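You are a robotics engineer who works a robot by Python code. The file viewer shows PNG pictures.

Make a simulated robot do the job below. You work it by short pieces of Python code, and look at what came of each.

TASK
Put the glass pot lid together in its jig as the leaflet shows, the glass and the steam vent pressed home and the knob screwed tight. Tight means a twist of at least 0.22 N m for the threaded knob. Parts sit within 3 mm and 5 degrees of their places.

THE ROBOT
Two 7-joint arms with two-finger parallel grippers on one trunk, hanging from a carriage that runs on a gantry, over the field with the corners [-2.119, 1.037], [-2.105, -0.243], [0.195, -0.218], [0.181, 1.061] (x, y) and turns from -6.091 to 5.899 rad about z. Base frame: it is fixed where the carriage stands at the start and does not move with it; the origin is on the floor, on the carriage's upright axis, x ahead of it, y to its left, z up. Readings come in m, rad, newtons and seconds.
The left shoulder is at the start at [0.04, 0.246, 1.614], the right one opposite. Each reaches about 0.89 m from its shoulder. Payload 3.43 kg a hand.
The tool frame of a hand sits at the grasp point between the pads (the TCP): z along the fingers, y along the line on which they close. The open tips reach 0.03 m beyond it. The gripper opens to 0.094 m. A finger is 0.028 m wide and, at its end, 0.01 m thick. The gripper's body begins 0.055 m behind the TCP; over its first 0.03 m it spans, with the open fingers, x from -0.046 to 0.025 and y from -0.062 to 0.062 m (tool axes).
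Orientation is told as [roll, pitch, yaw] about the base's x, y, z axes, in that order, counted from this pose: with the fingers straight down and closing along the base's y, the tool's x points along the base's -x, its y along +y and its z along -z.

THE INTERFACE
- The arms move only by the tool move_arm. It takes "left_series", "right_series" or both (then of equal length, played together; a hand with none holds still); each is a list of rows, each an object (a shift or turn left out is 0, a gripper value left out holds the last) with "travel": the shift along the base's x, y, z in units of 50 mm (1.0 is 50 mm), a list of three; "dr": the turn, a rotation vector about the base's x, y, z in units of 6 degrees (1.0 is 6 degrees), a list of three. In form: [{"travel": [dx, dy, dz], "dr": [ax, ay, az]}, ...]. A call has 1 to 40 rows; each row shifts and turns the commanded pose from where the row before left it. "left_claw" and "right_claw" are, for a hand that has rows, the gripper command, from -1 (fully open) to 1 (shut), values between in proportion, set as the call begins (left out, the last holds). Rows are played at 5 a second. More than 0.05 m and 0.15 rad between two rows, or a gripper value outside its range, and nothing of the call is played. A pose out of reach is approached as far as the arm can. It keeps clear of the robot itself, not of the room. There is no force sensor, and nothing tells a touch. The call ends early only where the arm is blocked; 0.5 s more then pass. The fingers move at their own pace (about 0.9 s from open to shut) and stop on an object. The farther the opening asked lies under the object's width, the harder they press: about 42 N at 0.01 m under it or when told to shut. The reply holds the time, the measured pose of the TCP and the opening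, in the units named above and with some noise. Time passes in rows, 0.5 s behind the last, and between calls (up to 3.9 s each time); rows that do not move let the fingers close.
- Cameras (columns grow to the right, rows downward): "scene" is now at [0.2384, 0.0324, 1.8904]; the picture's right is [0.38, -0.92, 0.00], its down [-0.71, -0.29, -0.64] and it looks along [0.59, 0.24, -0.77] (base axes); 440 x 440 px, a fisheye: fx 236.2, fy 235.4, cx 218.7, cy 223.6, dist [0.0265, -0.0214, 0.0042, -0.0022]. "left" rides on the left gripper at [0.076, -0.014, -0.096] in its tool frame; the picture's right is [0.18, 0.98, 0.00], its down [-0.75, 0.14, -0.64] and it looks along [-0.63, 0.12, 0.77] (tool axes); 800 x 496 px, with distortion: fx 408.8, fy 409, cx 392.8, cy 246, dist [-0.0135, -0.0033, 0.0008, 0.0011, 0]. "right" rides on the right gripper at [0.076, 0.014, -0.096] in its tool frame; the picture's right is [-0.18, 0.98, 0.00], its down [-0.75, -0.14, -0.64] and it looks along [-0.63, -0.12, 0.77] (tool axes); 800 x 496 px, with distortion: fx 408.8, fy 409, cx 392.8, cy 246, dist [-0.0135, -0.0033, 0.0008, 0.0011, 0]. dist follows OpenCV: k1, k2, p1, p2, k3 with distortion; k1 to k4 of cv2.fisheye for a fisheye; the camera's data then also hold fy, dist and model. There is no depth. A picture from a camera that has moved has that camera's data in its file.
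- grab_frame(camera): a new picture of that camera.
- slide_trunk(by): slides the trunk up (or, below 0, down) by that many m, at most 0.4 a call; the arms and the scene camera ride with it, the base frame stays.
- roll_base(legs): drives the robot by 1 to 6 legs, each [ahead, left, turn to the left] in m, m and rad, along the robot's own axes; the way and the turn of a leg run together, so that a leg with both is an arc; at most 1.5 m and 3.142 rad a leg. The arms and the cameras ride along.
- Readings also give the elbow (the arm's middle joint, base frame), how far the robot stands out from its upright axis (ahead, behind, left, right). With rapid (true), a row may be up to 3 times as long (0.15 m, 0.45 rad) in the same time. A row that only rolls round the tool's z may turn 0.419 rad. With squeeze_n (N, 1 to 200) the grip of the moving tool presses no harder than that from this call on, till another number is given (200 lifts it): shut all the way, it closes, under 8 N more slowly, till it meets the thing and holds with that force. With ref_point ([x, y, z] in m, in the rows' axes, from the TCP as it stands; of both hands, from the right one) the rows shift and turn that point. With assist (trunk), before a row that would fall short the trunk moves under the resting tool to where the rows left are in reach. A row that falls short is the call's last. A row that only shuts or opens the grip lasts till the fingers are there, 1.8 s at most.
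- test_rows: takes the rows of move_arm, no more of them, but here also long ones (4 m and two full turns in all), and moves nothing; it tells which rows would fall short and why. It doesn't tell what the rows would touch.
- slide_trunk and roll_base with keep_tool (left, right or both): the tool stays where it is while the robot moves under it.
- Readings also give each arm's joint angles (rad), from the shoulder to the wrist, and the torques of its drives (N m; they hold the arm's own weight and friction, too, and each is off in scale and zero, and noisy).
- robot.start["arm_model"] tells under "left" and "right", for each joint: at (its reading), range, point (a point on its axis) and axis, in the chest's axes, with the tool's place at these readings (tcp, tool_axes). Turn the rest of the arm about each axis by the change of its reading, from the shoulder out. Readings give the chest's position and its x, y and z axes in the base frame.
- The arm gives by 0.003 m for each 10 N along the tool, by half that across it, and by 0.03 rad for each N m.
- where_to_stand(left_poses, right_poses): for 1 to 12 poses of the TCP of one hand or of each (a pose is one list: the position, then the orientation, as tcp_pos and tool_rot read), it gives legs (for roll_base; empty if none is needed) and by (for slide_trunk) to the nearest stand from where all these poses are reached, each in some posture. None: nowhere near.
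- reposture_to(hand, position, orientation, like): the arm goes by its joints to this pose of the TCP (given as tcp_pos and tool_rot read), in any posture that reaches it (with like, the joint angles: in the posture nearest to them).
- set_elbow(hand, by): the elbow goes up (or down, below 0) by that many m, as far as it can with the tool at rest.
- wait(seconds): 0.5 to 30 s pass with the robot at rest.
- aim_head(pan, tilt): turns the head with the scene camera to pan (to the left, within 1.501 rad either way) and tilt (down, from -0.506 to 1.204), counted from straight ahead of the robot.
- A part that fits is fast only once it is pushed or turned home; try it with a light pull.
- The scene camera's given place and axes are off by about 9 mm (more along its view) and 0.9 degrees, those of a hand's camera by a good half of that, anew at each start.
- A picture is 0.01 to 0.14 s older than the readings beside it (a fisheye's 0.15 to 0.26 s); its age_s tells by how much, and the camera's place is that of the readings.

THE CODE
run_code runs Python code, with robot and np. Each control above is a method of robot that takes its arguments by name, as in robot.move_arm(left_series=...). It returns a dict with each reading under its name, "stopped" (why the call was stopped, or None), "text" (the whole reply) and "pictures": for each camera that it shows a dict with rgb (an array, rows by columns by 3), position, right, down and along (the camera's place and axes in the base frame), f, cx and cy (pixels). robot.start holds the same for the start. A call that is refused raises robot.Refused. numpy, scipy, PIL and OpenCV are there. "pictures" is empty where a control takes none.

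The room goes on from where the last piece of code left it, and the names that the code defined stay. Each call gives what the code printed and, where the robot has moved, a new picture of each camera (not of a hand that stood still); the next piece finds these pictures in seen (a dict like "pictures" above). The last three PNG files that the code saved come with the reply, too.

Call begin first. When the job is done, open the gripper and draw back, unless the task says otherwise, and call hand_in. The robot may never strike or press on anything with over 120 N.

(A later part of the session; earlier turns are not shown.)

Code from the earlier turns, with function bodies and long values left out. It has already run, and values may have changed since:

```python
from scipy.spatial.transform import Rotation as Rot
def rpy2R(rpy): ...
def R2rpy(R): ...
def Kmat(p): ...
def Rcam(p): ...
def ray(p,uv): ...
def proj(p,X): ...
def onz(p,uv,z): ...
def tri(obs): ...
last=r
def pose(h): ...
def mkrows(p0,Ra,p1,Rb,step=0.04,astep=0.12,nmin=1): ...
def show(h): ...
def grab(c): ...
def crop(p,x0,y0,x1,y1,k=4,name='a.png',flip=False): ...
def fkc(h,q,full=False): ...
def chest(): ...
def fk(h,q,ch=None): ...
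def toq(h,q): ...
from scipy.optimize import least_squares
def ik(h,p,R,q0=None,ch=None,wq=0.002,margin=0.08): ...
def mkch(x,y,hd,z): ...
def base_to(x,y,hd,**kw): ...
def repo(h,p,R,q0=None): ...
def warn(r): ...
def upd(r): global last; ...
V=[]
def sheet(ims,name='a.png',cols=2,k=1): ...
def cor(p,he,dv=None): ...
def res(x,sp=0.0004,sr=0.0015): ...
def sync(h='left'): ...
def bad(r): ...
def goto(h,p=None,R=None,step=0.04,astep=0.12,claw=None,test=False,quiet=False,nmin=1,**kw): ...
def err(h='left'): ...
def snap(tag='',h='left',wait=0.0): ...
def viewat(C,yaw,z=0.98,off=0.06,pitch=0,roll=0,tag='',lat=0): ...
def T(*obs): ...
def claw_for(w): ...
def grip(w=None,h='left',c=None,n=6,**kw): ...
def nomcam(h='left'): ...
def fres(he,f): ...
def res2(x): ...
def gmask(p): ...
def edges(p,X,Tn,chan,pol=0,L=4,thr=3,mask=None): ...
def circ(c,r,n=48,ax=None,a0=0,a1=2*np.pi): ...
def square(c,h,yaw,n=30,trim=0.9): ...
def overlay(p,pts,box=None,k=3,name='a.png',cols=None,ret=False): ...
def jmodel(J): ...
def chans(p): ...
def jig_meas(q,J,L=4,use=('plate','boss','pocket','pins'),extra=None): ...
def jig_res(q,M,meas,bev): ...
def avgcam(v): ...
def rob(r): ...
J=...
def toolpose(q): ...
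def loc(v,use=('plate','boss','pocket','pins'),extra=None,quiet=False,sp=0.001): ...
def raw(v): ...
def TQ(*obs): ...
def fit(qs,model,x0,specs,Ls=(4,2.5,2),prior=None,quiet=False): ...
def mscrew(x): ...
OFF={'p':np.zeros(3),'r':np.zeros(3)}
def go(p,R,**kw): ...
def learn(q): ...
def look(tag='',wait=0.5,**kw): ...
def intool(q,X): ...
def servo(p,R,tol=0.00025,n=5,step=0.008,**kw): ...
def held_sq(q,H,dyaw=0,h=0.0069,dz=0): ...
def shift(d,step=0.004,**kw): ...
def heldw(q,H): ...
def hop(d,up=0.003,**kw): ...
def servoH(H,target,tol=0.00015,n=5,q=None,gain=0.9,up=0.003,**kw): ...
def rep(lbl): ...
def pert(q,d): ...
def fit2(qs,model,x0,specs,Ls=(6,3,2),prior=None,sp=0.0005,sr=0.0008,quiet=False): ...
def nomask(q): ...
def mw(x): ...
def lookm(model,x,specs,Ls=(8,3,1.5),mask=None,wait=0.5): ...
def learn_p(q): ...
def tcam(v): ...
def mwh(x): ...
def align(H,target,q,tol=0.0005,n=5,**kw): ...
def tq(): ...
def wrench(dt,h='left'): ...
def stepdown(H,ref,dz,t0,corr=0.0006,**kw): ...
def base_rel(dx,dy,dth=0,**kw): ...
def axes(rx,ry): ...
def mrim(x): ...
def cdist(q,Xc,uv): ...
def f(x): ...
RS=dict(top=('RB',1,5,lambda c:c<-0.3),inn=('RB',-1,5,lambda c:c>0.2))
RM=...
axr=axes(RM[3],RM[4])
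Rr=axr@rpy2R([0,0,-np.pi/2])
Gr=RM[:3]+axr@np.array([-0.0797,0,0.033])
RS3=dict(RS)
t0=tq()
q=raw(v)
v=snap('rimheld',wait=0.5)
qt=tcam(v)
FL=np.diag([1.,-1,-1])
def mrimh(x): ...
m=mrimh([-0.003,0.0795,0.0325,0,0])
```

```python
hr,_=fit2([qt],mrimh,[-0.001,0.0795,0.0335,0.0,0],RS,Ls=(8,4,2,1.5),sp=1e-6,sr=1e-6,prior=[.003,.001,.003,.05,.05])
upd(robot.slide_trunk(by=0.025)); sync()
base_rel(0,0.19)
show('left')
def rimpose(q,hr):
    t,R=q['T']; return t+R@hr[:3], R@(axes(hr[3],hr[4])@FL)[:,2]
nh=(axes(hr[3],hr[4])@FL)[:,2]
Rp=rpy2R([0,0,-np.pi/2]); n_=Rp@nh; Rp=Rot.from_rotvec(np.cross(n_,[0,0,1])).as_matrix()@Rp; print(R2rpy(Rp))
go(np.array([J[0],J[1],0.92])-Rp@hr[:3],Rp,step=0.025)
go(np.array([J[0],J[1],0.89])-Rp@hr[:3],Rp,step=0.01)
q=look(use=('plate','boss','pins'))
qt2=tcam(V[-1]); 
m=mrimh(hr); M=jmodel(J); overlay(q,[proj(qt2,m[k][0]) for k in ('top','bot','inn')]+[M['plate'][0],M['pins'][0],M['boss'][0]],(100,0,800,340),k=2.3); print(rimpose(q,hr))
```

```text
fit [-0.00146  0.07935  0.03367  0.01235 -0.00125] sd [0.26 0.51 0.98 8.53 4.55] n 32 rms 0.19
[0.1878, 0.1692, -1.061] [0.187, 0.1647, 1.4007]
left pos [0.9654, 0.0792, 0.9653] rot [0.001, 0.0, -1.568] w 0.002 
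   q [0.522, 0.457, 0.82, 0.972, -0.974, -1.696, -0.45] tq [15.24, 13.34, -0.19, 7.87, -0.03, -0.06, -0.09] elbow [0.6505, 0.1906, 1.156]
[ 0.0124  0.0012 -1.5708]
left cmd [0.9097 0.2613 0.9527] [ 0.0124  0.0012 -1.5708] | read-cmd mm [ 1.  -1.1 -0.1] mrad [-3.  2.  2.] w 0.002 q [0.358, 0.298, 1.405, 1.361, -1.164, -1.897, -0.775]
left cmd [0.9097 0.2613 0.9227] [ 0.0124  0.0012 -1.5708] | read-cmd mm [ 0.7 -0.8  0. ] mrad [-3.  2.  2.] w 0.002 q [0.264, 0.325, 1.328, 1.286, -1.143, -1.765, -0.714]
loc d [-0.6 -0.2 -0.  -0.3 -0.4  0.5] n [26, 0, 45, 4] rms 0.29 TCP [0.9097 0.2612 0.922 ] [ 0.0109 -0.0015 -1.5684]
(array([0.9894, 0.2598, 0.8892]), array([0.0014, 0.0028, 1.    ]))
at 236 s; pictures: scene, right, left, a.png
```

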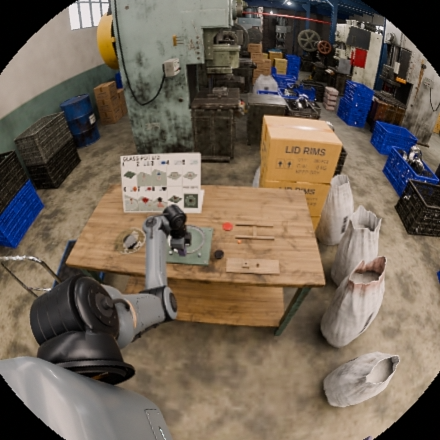

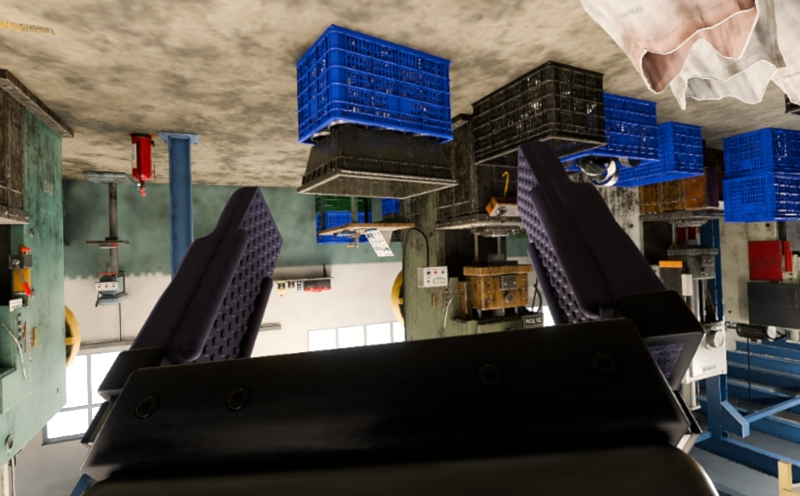

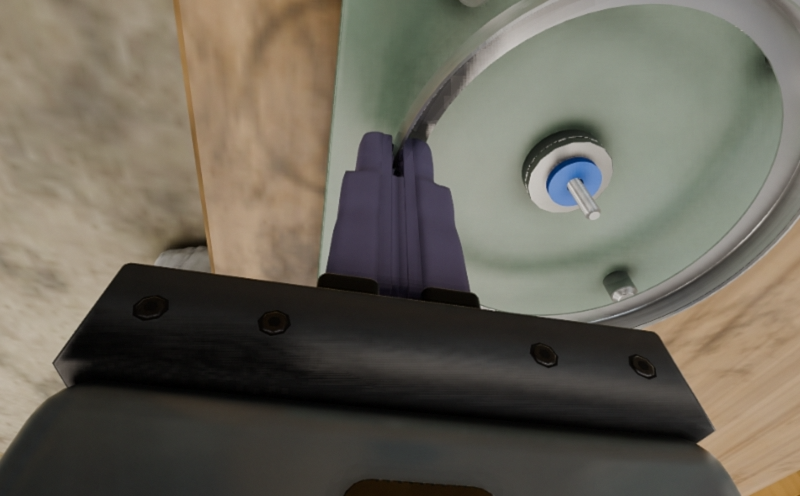

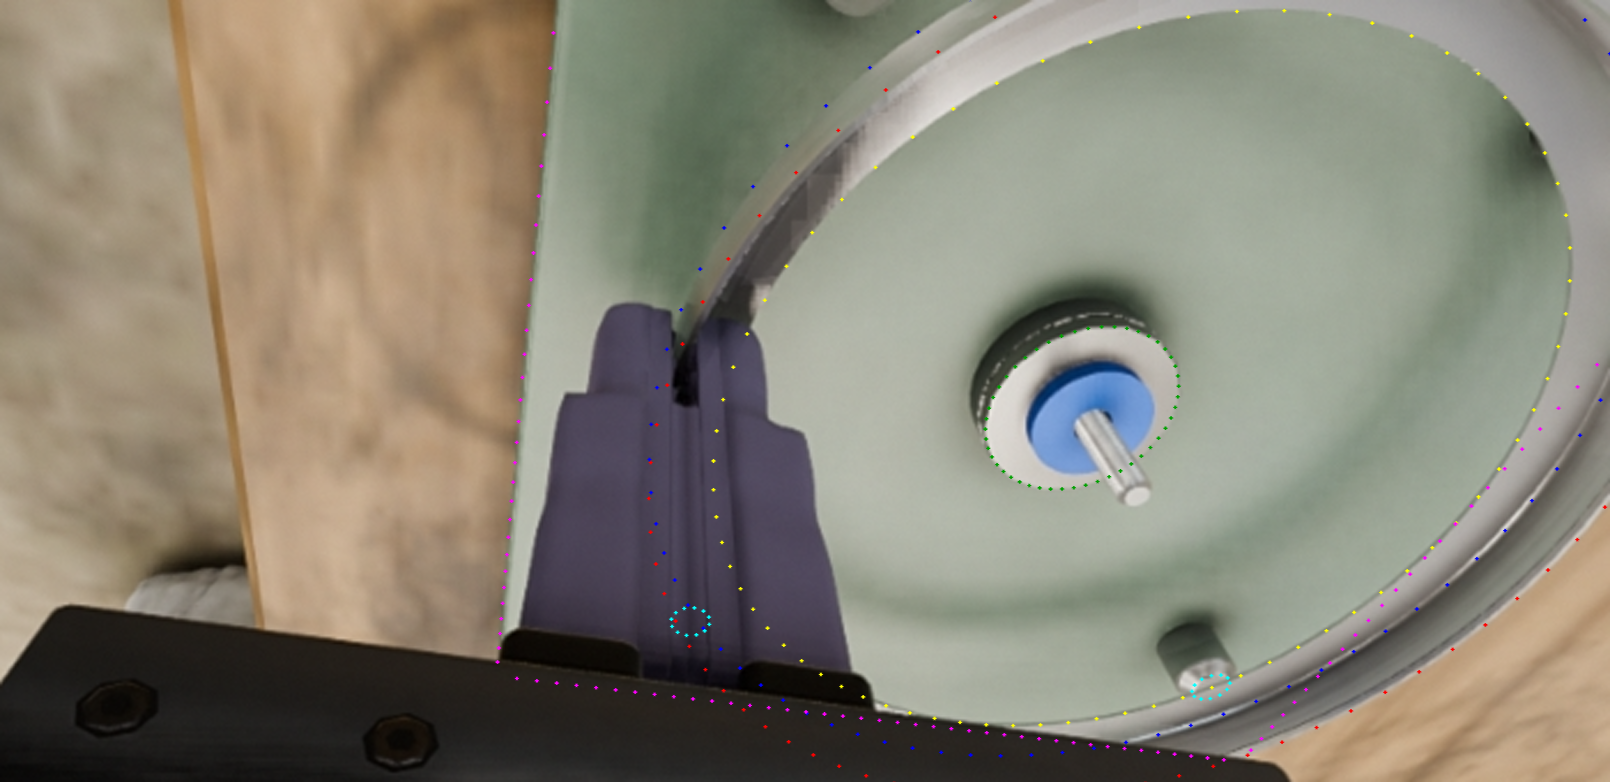

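```python
nomask(qt2); qt2['mask'][120:300,310:475]=True
hr2,_=fit2([qt2],mrimh,hr,dict(inn=('GM',-1,1.5,lambda c:c>-0.3),innb=('I',1,5,lambda c:c<-0.5),top=('RB',1,5,lambda c:c<-0.3)),Ls=(2,1.5),sp=1e-6,sr=1e-6,prior=[.001,.0005,.001,.02,.02])
Hr=hr2[:3]; U3=dict(use=('plate','boss'))
ref=np.array([J[0],J[1],J[2]])
q=align(Hr,ref+[0,0,0.019],q,tol=0.0006,**U3); t0=tq()
for dz in (0.003,0.002,0.002,0.003,0.003,0.003,0.002,0.001,0.001):
    q,e=stepdown(Hr,ref,dz,t0,**U3)
    if wrench(tq()-t0)[2]>2.0: break
qt2=tcam(V[-1]); m=mrimh(hr2); overlay(q,[proj(qt2,m[k][0]) for k in ('top','bot','inn')]+[M['plate'][0],M['pins'][0],M['boss'][0]],(100,0,800,340),k=2.3)
```

```text
fit [-0.00134  0.07931  0.03317  0.0102  -0.00129] sd [0.06 0.3  0.45 3.45 2.43] n 57 rms 0.59
 err mm [-0.12  0.06 10.38] deg [  0.63  -0.09 -89.86] true-cmd [-0.03 -0.17 -0.71]
 err mm [ 0.54  0.82 -0.39] deg [  0.58  -0.06 -89.88] true-cmd [ 0.6   0.63 -1.02]
 err mm [ 0.11 -0.43 -0.14] deg [  0.62  -0.06 -89.87] true-cmd [ 0.42  0.19 -1.03]
 e [-0.4  -0.17 15.65] true-cmd [-0.09  0.46 -1.24] F [ 0.6  0.  -0.5]
 e [-0.59 -0.17 14.25] true-cmd [-0.27  0.47 -0.58] F [ 0.2 -0.3 -0.5]
 e [-0.96 -0.22 11.55] true-cmd [-0.64  0.43 -1.3 ] F [ 0.5 -0.6  0. ]
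 e [-0.2  -0.26  8.36] true-cmd [ 0.13  0.33 -1.47] F [ 0.4 -0.9 -0.2]
 e [-0.38 -0.27  6.05] true-cmd [-0.04  0.36 -0.75] F [ 0.5 -1.  -0.6]
 e [-0.57 -0.23  2.81] true-cmd [-0.24  0.39 -1.01] F [ 0.2 -1.3 -0.2]
 e [-0.38 -0.38  1.62] true-cmd [-0.09  0.19 -0.3 ] F [ 0.3 -2.1  2.9]
at 246 s; pictures: scene, left, a.png
```

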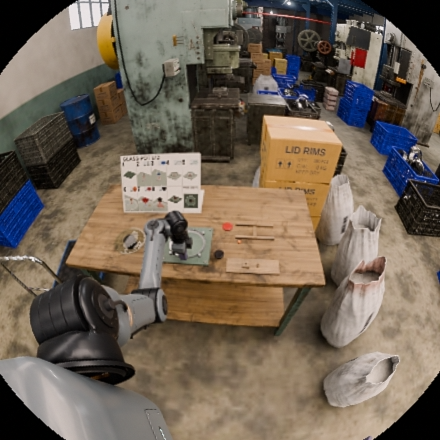

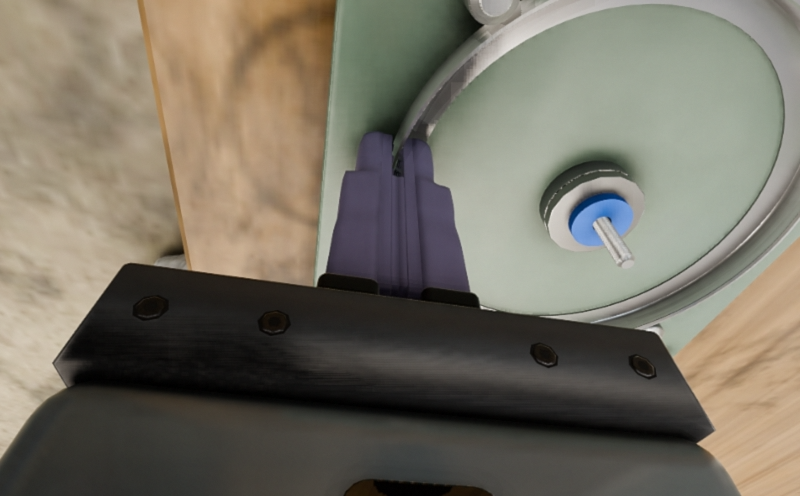

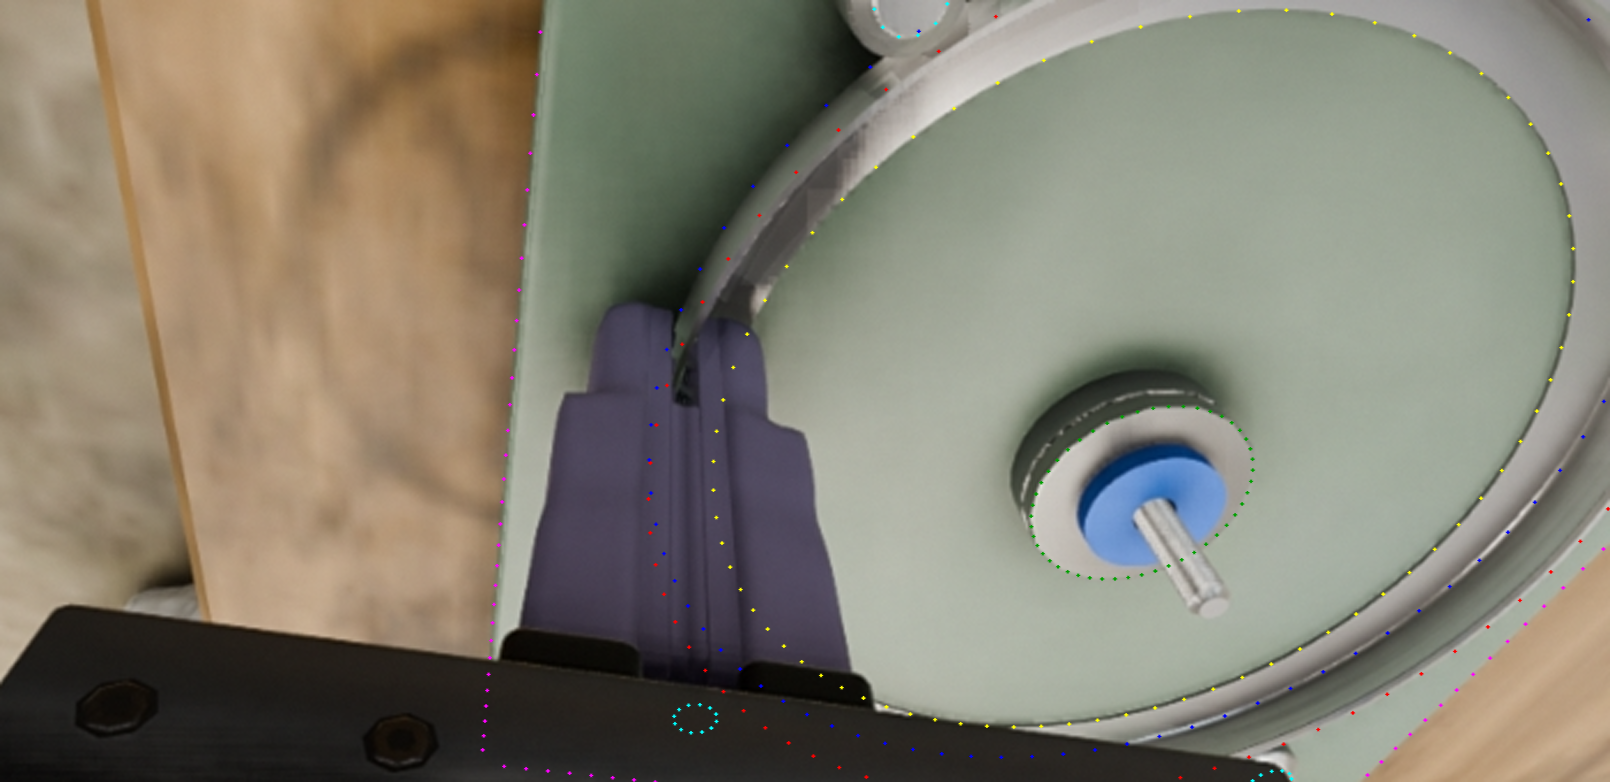

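```python
grip(0.014,n=5)
shift([0,0,0.03],step=0.008)
go([0.93,0.27,0.97],[0,-0.2,-0.3],claw=-1); upd(robot.wait(seconds=0.6))
qa=look(**U3)
go([0.98,0.2,0.98],[0,-0.05,1.2]); qb=look(**U3)
RJ,_=fit2([qa,qb],mrim,[J[0],J[1],0.8619,0,0,*RM[5:]],dict(inn=('GM',-1,1.5,lambda c:c>-0.3),innb=('I',1,5,lambda c:c<-0.5),top=('GM',1,1.5,lambda c:c<-0.3)),Ls=(3,2,1.5),sp=1e-4,sr=2e-4,prior=[.002,.002,.002,.02,.02,.001,.002,.001,.001])
m=mrim(RJ); sheet([overlay(qq,[m[k][0] for k in ('top','inn')],(150,0,650,300),k=3,ret=True) for qq in (qa,qb)],cols=1)
```

```text
width 0.0139
left cmd [0.9301 0.2698 0.9703] [ 0.0007 -0.2009 -0.3023] | read-cmd mm [ 0.  -1.6  0.1] mrad [-4.  1. -1.] w 0.0936 q [0.241, 0.222, 1.3, 1.562, -0.597, -1.689, 0.023]
loc d [ 0.1  0.6  0.4  1.   0.6 -0.5] n [75, 0, 25] rms 0.20 TCP [0.9303 0.2687 0.9703] [-0.0009 -0.1993 -0.306 ]
left cmd [0.9798 0.2011 0.98  ] [-0.0014 -0.0517  1.204 ] | read-cmd mm [-0.1 -1.1  0.3] mrad [5. 3. 4.] w 0.0936 q [0.297, 0.459, 0.784, 1.241, 0.202, -1.773, 1.187]
loc d [-0.3 -0.5 -0.3  0.2  0.4  0.6] n [45, 10, 48] rms 0.21 TCP [0.9794 0.1991 0.9798] [ 0.0022 -0.0523  1.2041]
fit [ 0.99032  0.25985  0.86268 -0.00165 -0.00014  0.08116  0.01034  0.06979 -0.00038] sd [0.12 0.1  0.21 1.41 1.76 0.28 0.32 0.07 0.28] n 197 rms 0.30
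at 256 s; pictures: scene, left, a.png
```

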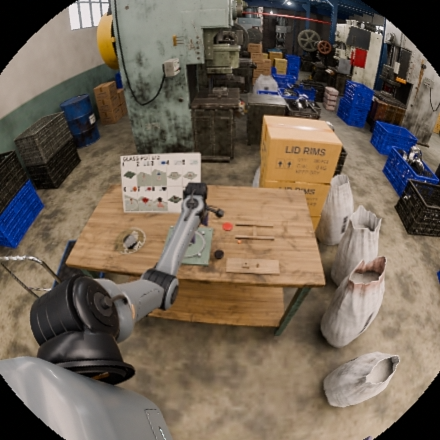

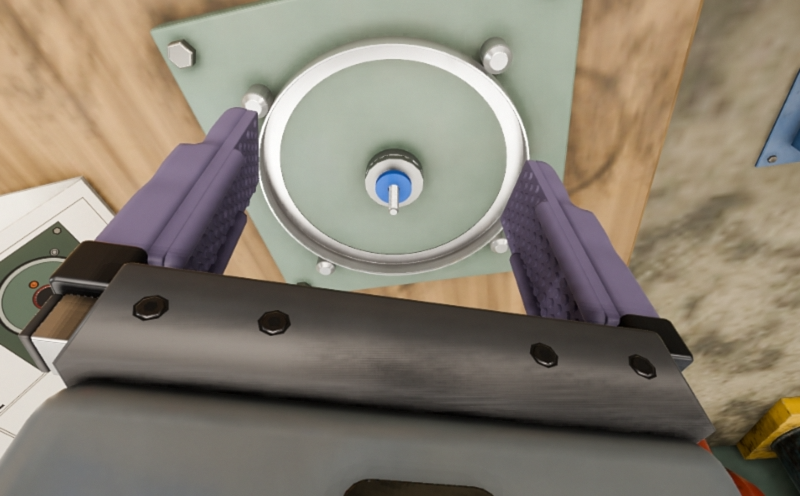

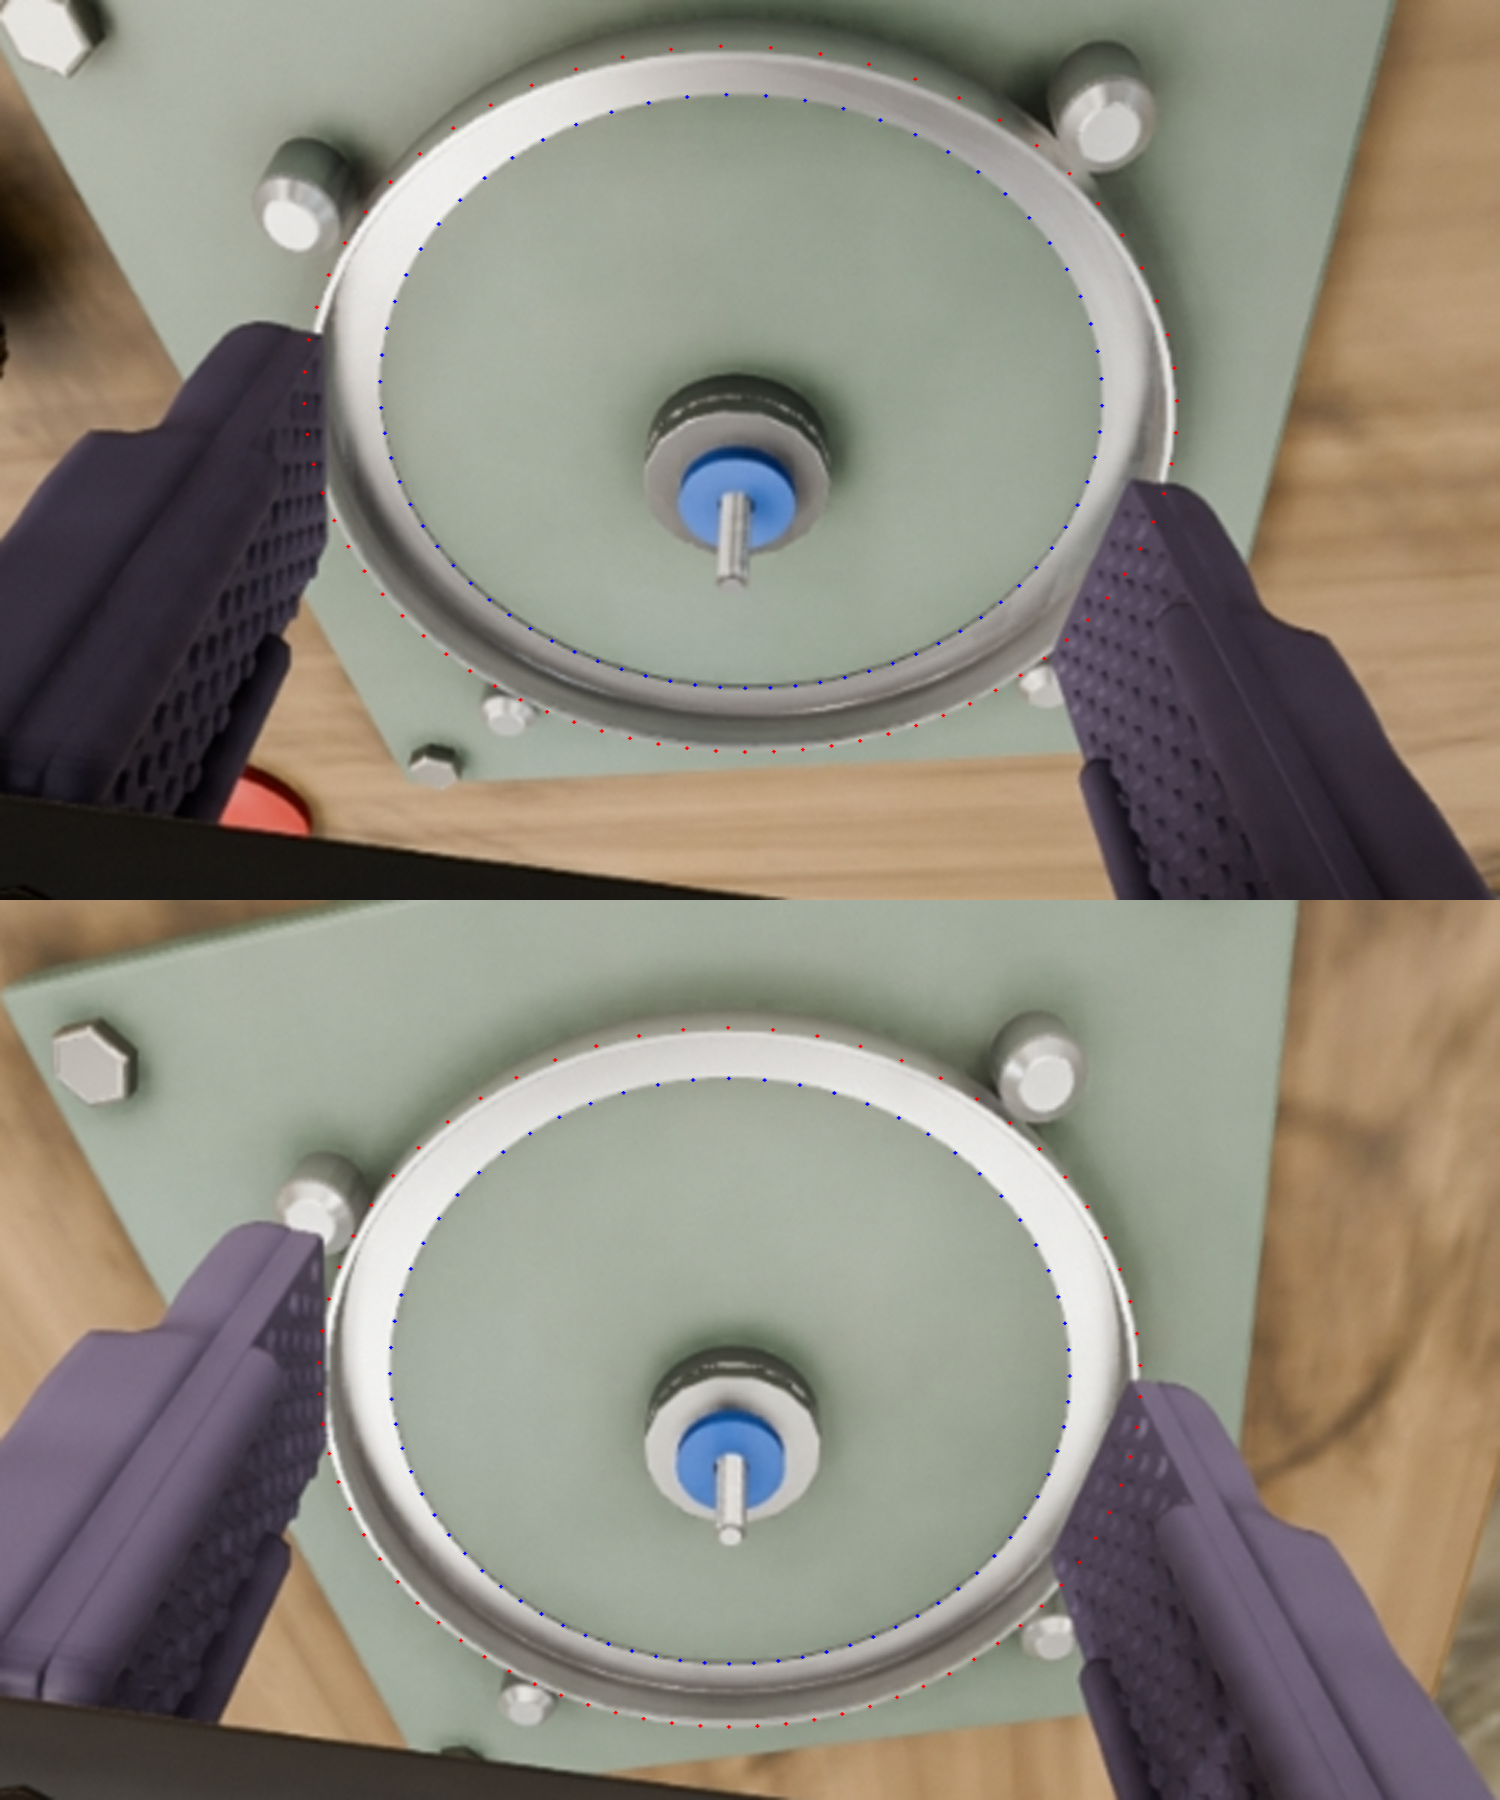

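```python
print('table edge',[onz(qb,uv,0.8503) for uv in((702,0),(668,130),(633,265))],[onz(qb,uv,0.8503) for uv in((694,0),(660,130),(626,262))])
go([0.93,0.27,0.99],[0,-0.25,0.2])
base_rel(0,0.22)
GV=[]
go([0.90,0.52,0.97],[0,-0.25,0.0]); GV.append(raw(snap('glass',wait=0.5)))
go([0.96,0.47,0.99],[0,0,1.2]); GV.append(raw(snap('glass',wait=0.5)))
go([0.97,0.53,0.99],[0,0.0,-0.2]); 
go([0.97,0.58,0.99],[0,0,-1.3]); GV.append(raw(snap('glass',wait=0.5)))
go([0.88,0.53,0.96],[0,-0.4,-0.2]); 
go([0.83,0.53,0.91],[0,-0.8,0.0]); GV.append(raw(snap('glass',wait=0.5)))
sheet([v['rgb'][:320,130:680] for v in GV[:2]],cols=1,k=2.6,name='a.png'); sheet([v['rgb'][:320,130:680] for v in GV[2:]],cols=1,k=2.6,name='b.png')
```

```text
table edge [array([0.8239, 0.1926, 0.8503]), array([0.8217, 0.2639, 0.8503]), array([0.8168, 0.3839, 0.8503])] [array([0.8278, 0.192 , 0.8503]), array([0.8265, 0.2631, 0.8503]), array([0.8231, 0.3794, 0.8503])]
left cmd [0.9304 0.272  0.9902] [-0.0025 -0.2528  0.2004] | read-cmd mm [-0.4 -1.4 -0.9] mrad [ 5. -0. -2.] w 0.0936 q [0.105, 0.229, 1.103, 1.669, -0.253, -1.672, 0.387]
[0.1843, 0.3886, -1.056] [0.185, 0.386, 1.401]
left cmd [0.9  0.52 0.97] [ 0.   -0.25  0.  ] | read-cmd mm [-0.6  0.6 -1.6] mrad [-2. -3. -2.] w 0.0936 q [0.129, 0.126, 1.286, 1.724, -0.382, -1.639, 0.134]
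left cmd [0.96 0.47 0.99] [0.  0.  1.2] | read-cmd mm [ 2.   1.  -1.1] mrad [-0. -3.  7.] w 0.0936 q [0.234, 0.433, 0.937, 1.346, 0.213, -1.838, 1.054]
left cmd [0.97 0.53 0.99] [ 0.   0.  -0.2] | read-cmd mm [-0.2  0.9 -1.5] mrad [-1. -2.  3.] w 0.0936 q [0.389, 0.579, 1.412, 1.049, -1.237, -1.885, 0.649]
!! left hand out of reach, approached as far as the arm can: row 1 (row 1: the arm would meet the robot's body; short by 0.005 m and 0.105 rad)
left pos [0.97, 0.5309, 0.9888] rot [-0.001, -0.003, -0.194] w 0.0936 
   q [0.391, 0.579, 1.412, 1.051, -1.237, -1.887, 0.651] tq [8.51, 17.52, -1.79, 7.11, 0.01, -0.06, -0.05] elbow [0.6538, 0.4859, 1.1568]
Traceback (most recent call last):
  File "code57", line 9, in <module>
    go([0.97,0.58,0.99],[0,0,-1.3]); GV.append(raw(snap('glass',wait=0.5)))
    ~~^^^^^^^^^^^^^^^^^^^^^^^^^^^^^
  File "code32", line 5, in go
    return goto('left',np.array(p)+OFF['p'],Rot.from_rotvec(OFF['r']).as_matrix()@R,**kw)
  File "code21", line 18, in goto
    sync(h); show(h); raise RuntimeError('move fell short')
                      ^^^^^^^^^^^^^^^^^^^^^^^^^^^^^^^^^^^^^
RuntimeError: move fell short
at 269 s; pictures: scene, right, left
```

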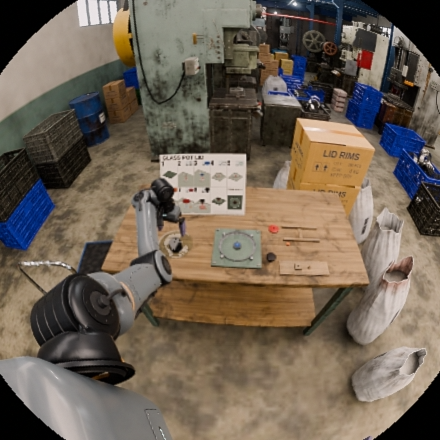

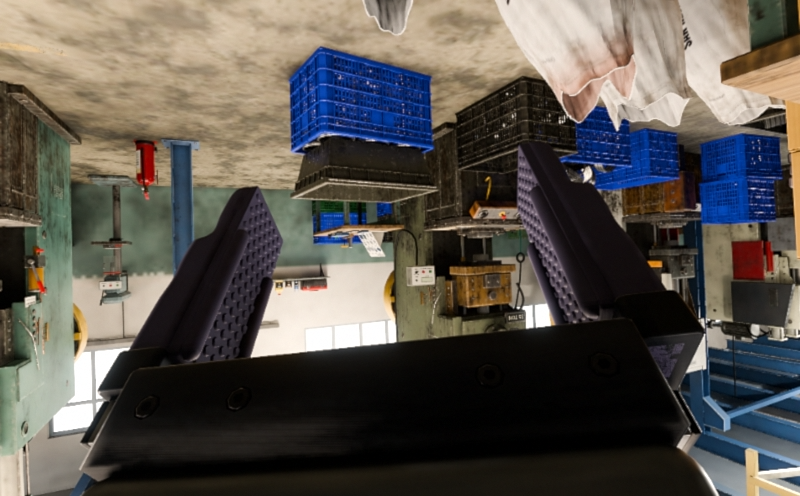

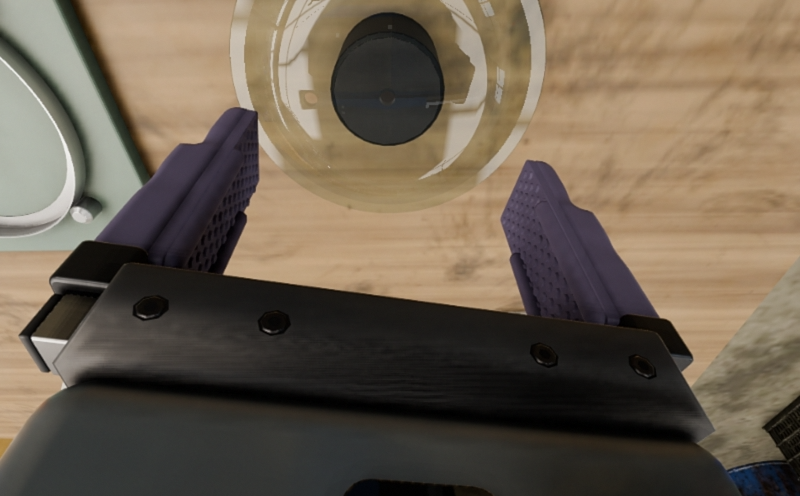

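```python
GV.append(raw(snap('glass',wait=0.5)))
go([0.95,0.53,0.98],[0,-0.2,-0.1])
go([0.88,0.53,0.96],[0,-0.4,-0.1]); 
go([0.83,0.53,0.91],[0,-0.8,0.0]); GV.append(raw(snap('glass',wait=0.5)))
sheet([v['rgb'][:320,130:680] for v in GV[:2]],cols=1,k=2.6,name='a.png'); sheet([v['rgb'][:320,130:680] for v in GV[2:]],cols=1,k=2.6,name='b.png')
```

```text
left cmd [0.95 0.53 0.98] [ 0.  -0.2 -0.1] | read-cmd mm [ 0.2  0.1 -0.4] mrad [-1. -1. -1.] w 0.0936 q [0.269, 0.401, 1.429, 1.36, -1.218, -1.695, 0.705]
left cmd [0.88 0.53 0.96] [ 0.  -0.4 -0.1] | read-cmd mm [ 1.4  0.5 -0.2] mrad [ 3. -0.  3.] w 0.0936 q [0.063, 0.122, 1.438, 1.74, -1.168, -1.424, 0.7]
left cmd [0.83 0.53 0.91] [ 0.  -0.8  0. ] | read-cmd mm [ 1.2 -0.6  0.1] mrad [ 2. -0. -2.] w 0.0936 q [-0.494, -0.098, 0.897, 1.909, -0.117, -0.731, 0.443]
at 273 s; pictures: scene, left, a.png, b.png
```

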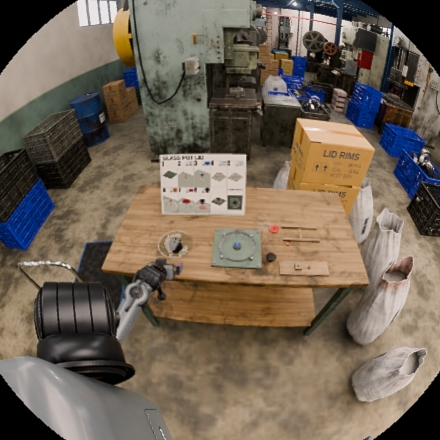

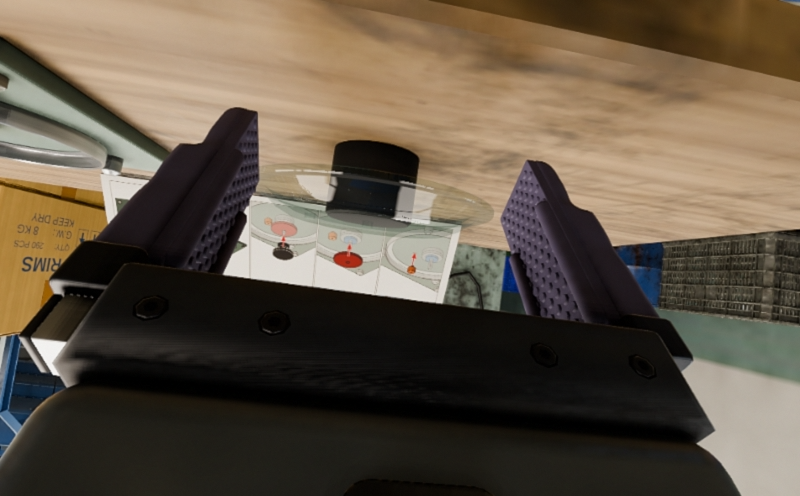

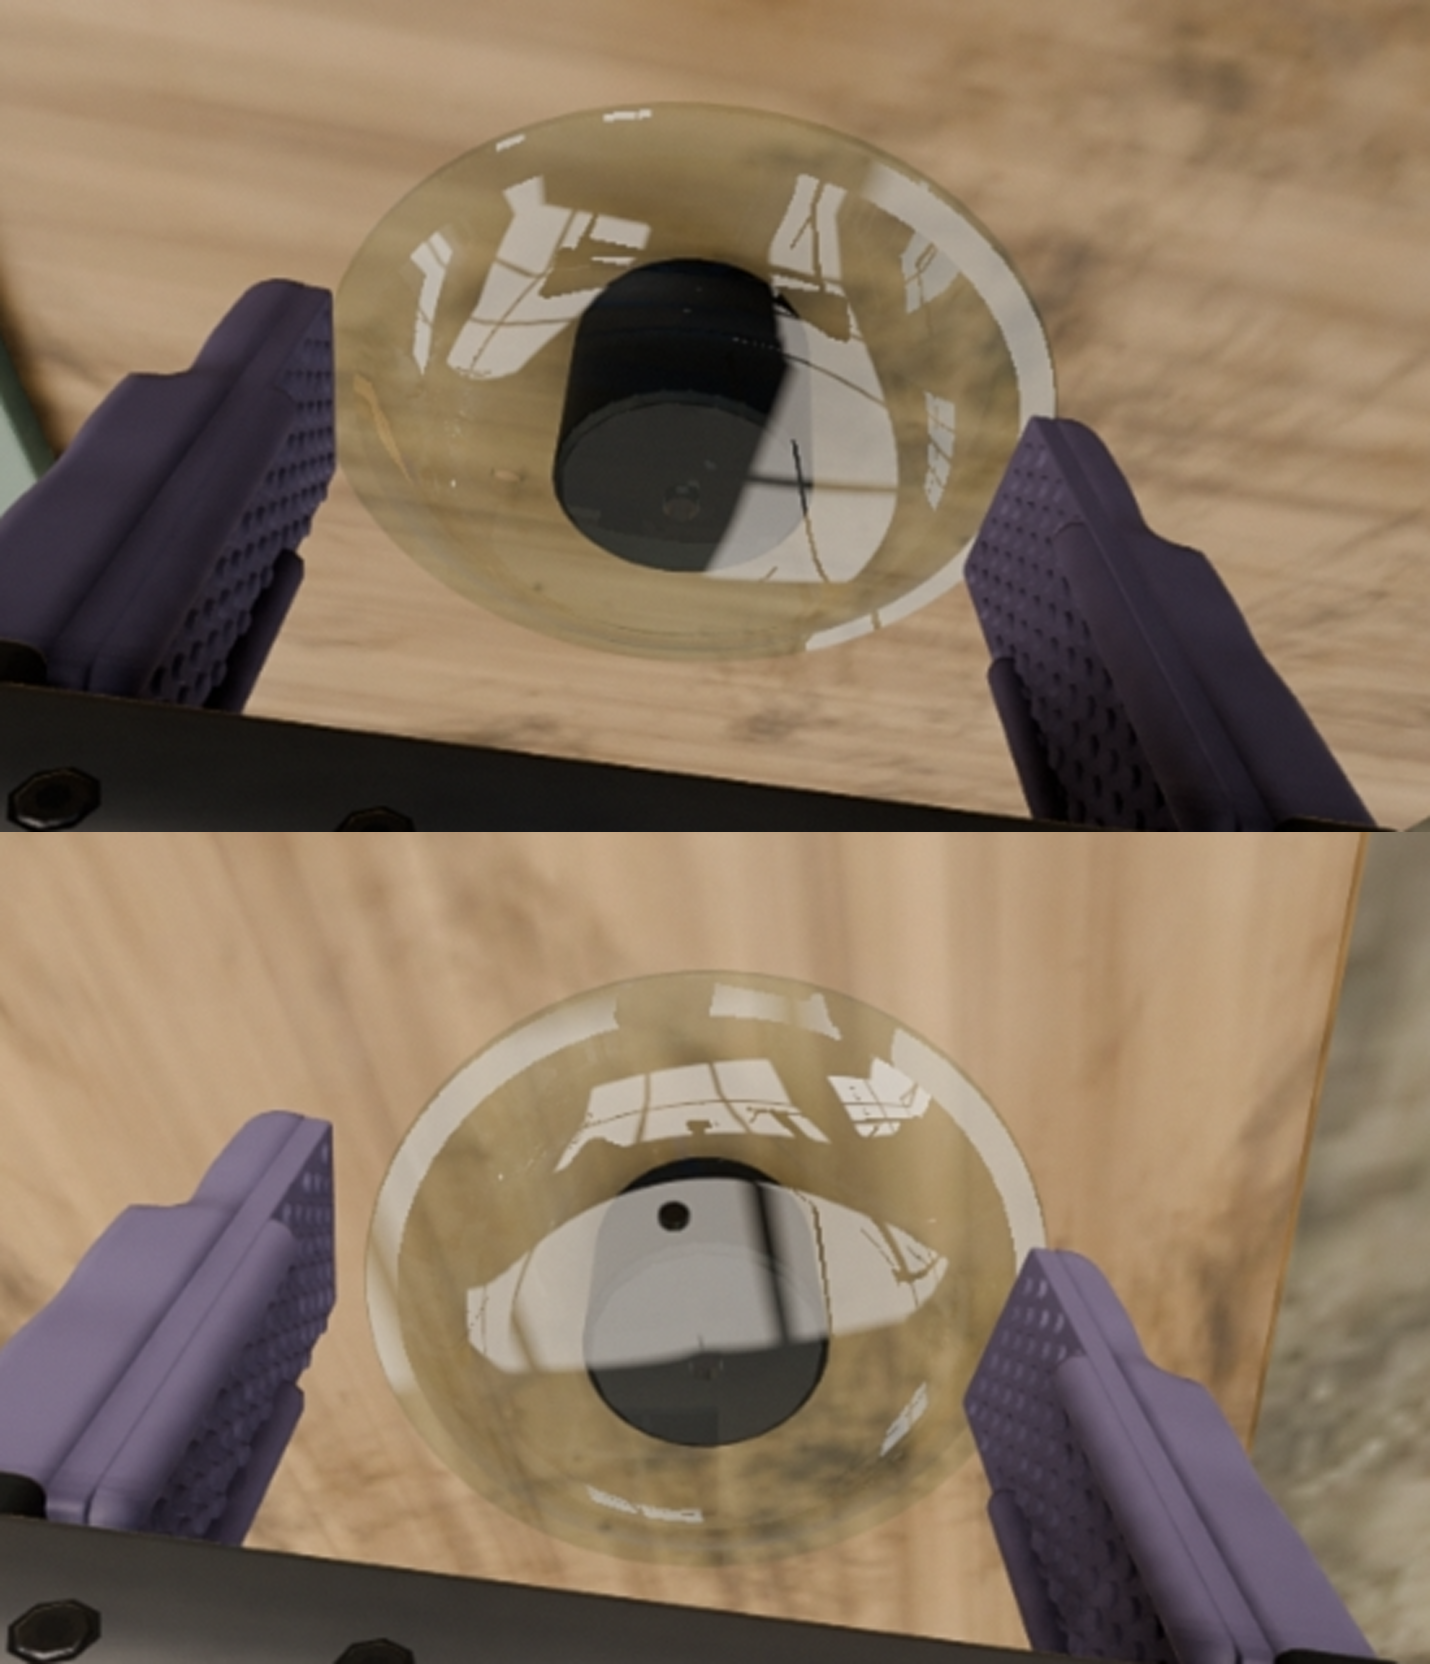

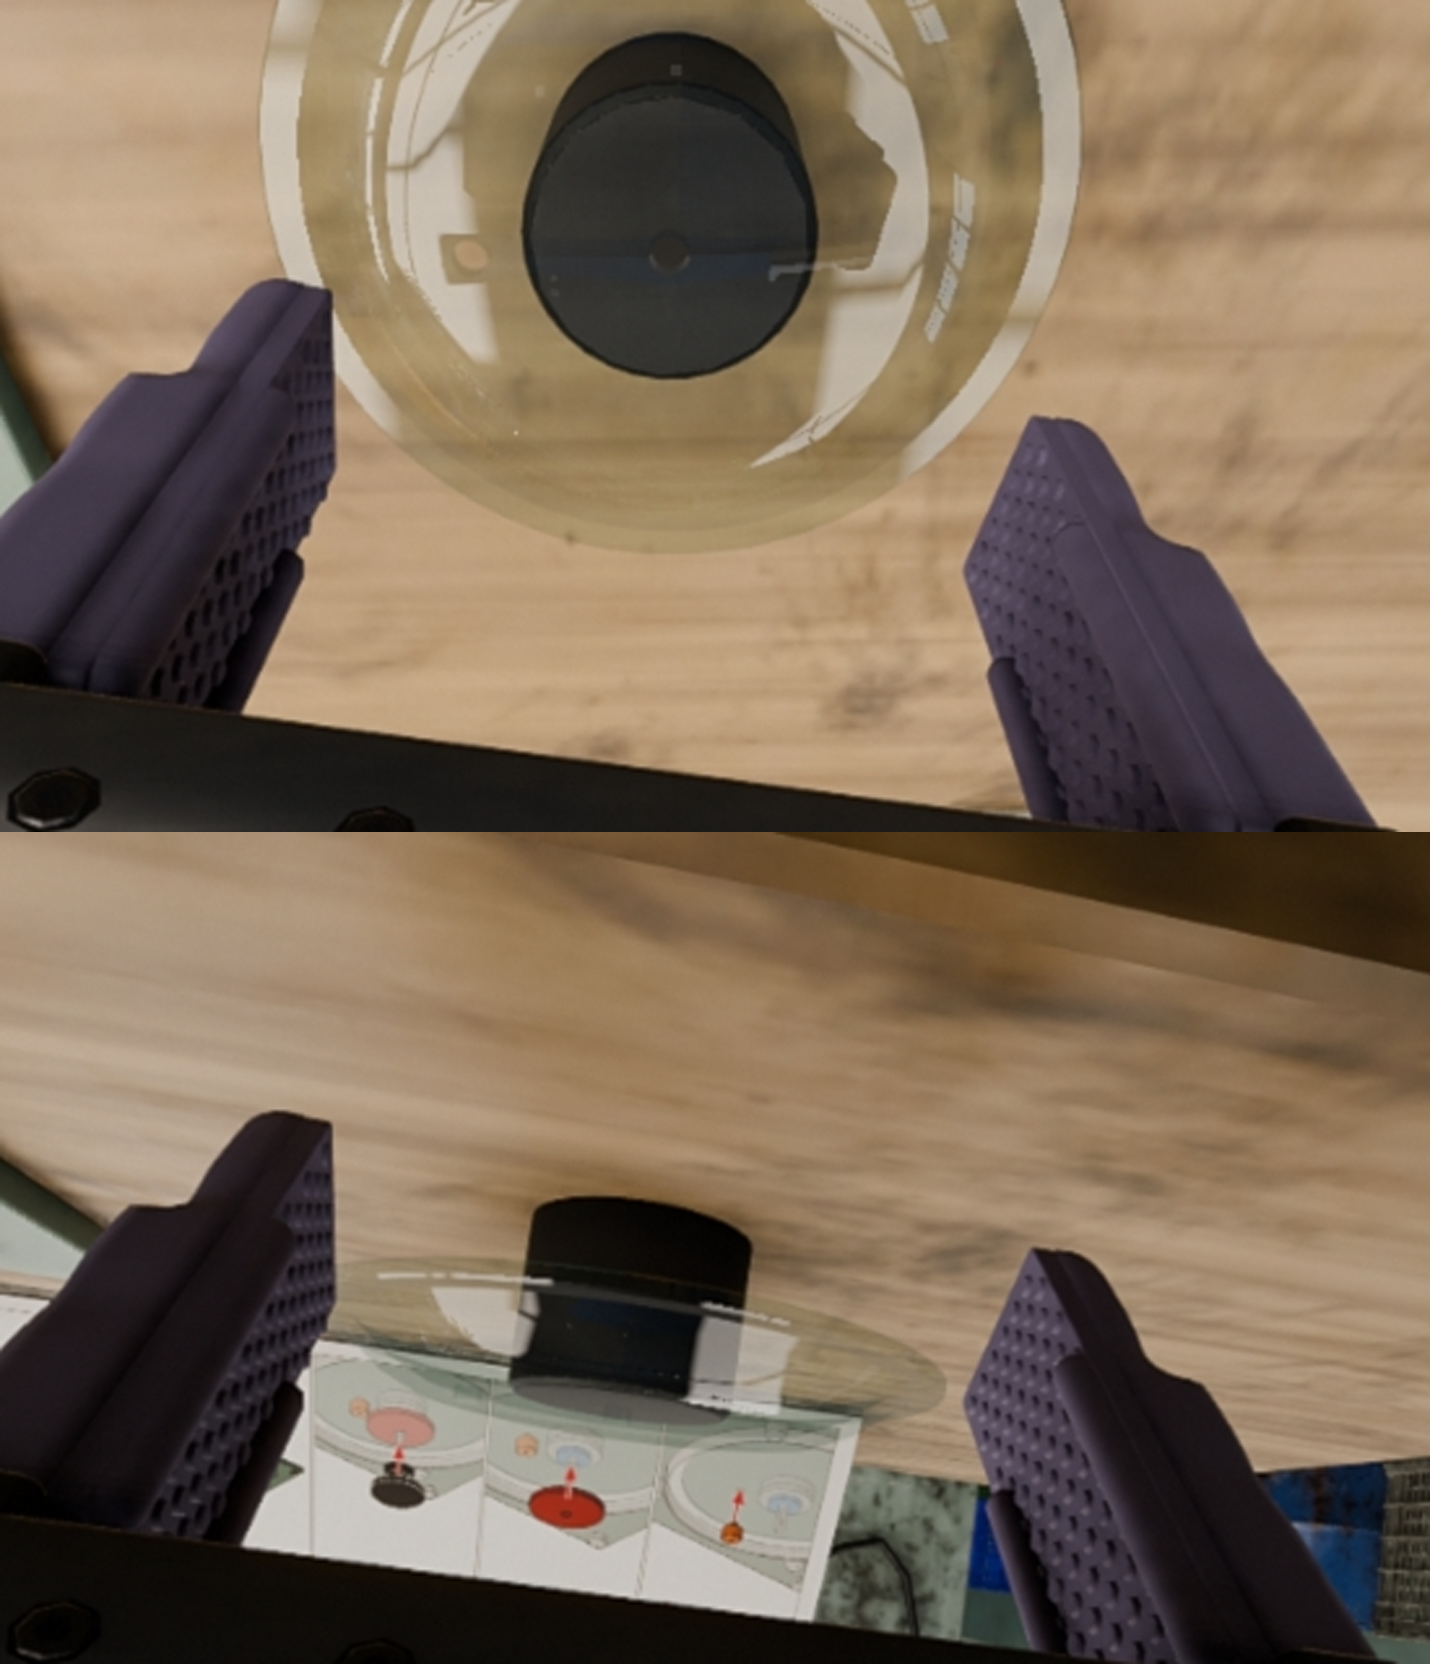

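```python
def px(X,Y,row=0,k=2.6,x0=130,h=832): return np.array([(X+.5)/k-.5+x0,(Y-row*h+.5)/k-.5])
G22=raw(V[22]); G21=raw(V[21])
print('centre hole',tri([(GV[0],px(682,499)),(GV[1],px(705,1364,1)),(GV[2],px(669,250)),(G22,(380,215))]))
print('vent hole',tri([(GV[1],px(674,1216,1)),(GV[2],px(470,256)),(G22,(335,181.3))]))
def lr(ch): return 200*np.log((ch['G']+5)/(ch['R']+5))
def mgl(x):
    ax=axes(x[3],x[4]); c=np.array(x[:3])
    return dict(top=circ(c+ax[:,2]*x[6],x[5],72,ax),bot=circ(c,x[5],72,ax))
PT=[(0,'bot',[px(680,101),px(900,160),px(420,200)]),(0,'top',[px(700,660),px(1056,400),px(400,572),px(900,610)]),(1,'bot',[px(700,970,1),px(900,1028,1),px(480,1060,1)]),(1,'top',[px(365,1280,1),px(700,1567,1),px(480,1485,1)]),
(2,'top',[px(259,130),px(1082,140),px(680,553),px(950,447)]),(3,'bot',[px(450,1256,1),px(800,1310,1)]),(3,'top',[px(946,1385,1)])]
def f(x):
    M=mgl(x); return np.r_[np.concatenate([cdist(GV[i],M[k][0],p) for i,k,p in PT]),(x[6]-0.004)/0.0005]
o=least_squares(f,[0.96,0.53,0.88,0,0,0.078,0.004],x_scale=0.001); print(o.x,o.fun.round(1))
GS=dict(top=(lr,-1,2,lambda c:c<-0.1),bot=(lr,-1,2,lambda c:c>0.25))
GL,Gq=fit2(GV+[G21,G22],mgl,o.x,GS,Ls=(4,2,1.5),prior=[.003,.003,.003,.03,.03,.002,.0007])
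def mped(x): return dict(t=circ([x[0],x[1],x[2]],x[3],48),b=circ([x[0],x[1],0.8503],x[3],48))
PD,_=fit2(Gq[:4],mped,[GL[0],GL[1],0.893,0.025],dict(t=('I',1,10,lambda c:c<-0.3),b=('I',1,10,lambda c:c>0.3)),Ls=(8,4,2),sp=1e-4,sr=1e-4)
m=mgl(GL); mp=mped(PD); sheet([overlay(qq,[m['top'][0],m['bot'][0],mp['t'][0],mp['b'][0]],(220,10,560,300),k=2.6,ret=True) for qq in Gq[:4]],cols=2)
print('centre hole',tri([(Gq[0],px(682,499)),(Gq[1],px(705,1364,1)),(Gq[2],px(669,250)),(Gq[5],(380,215))]))
print('vent hole',tri([(Gq[1],px(674,1216,1)),(Gq[2],px(470,256)),(Gq[5],(335,181.3))]))
print('table edge',onz(Gq[1],px(1358,832,1),0.8503),onz(Gq[1],px(1247,1440,1),0.8503),onz(Gq[3],px(560,838,1),0.8503),onz(Gq[3],px(1300,1000,1),0.8503))
```

```text
centre hole (array([0.9669, 0.5296, 0.8956]), [array([0.8, 2. ]), array([ 0.9, -1.2]), array([0.7, 0.6]), array([-0.1, -1.1])])
vent hole (array([0.9673, 0.4926, 0.897 ]), [array([ 0.6, -0.9]), array([0.5, 0.5]), array([-0. ,  0.4])])
[ 0.9668  0.5297  0.8802 -0.0318  0.0009  0.0777  0.0042] [ 2.1 -0.6 -2.  -1.4 -1.1  4.2 -2.6  2.1 -1.5 -1.7  0.4  1.3 -2.4 -0.4  1.  -0.5  2.5  2.5 -2.5  0.6  0.4]
fit [ 0.96683  0.52961  0.88096 -0.00303  0.00571  0.07729  0.00315] sd [0.33 0.28 0.42 1.89 2.76 0.18 0.37] n 191 rms 0.70
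fit [0.96647 0.52922 0.89313 0.02742] sd [0.09 0.08 0.16 0.06] n 166 rms 0.57
centre hole (array([0.9667, 0.5296, 0.8963]), [array([0.4, 1.3]), array([ 0.6, -0.3]), array([0.4, 0.9]), array([ 0. , -1.3])])
vent hole (array([0.9671, 0.4927, 0.8972]), [array([ 0.2, -0.1]), array([-0. ,  0.5]), array([ 0.2, -0.1])])
table edge [0.8228 0.4569 0.8503] [0.8202 0.6146 0.8503] [0.8201 0.5067 0.8503] [0.8202 0.5981 0.8503]
at 273 s; pictures: a.png
```

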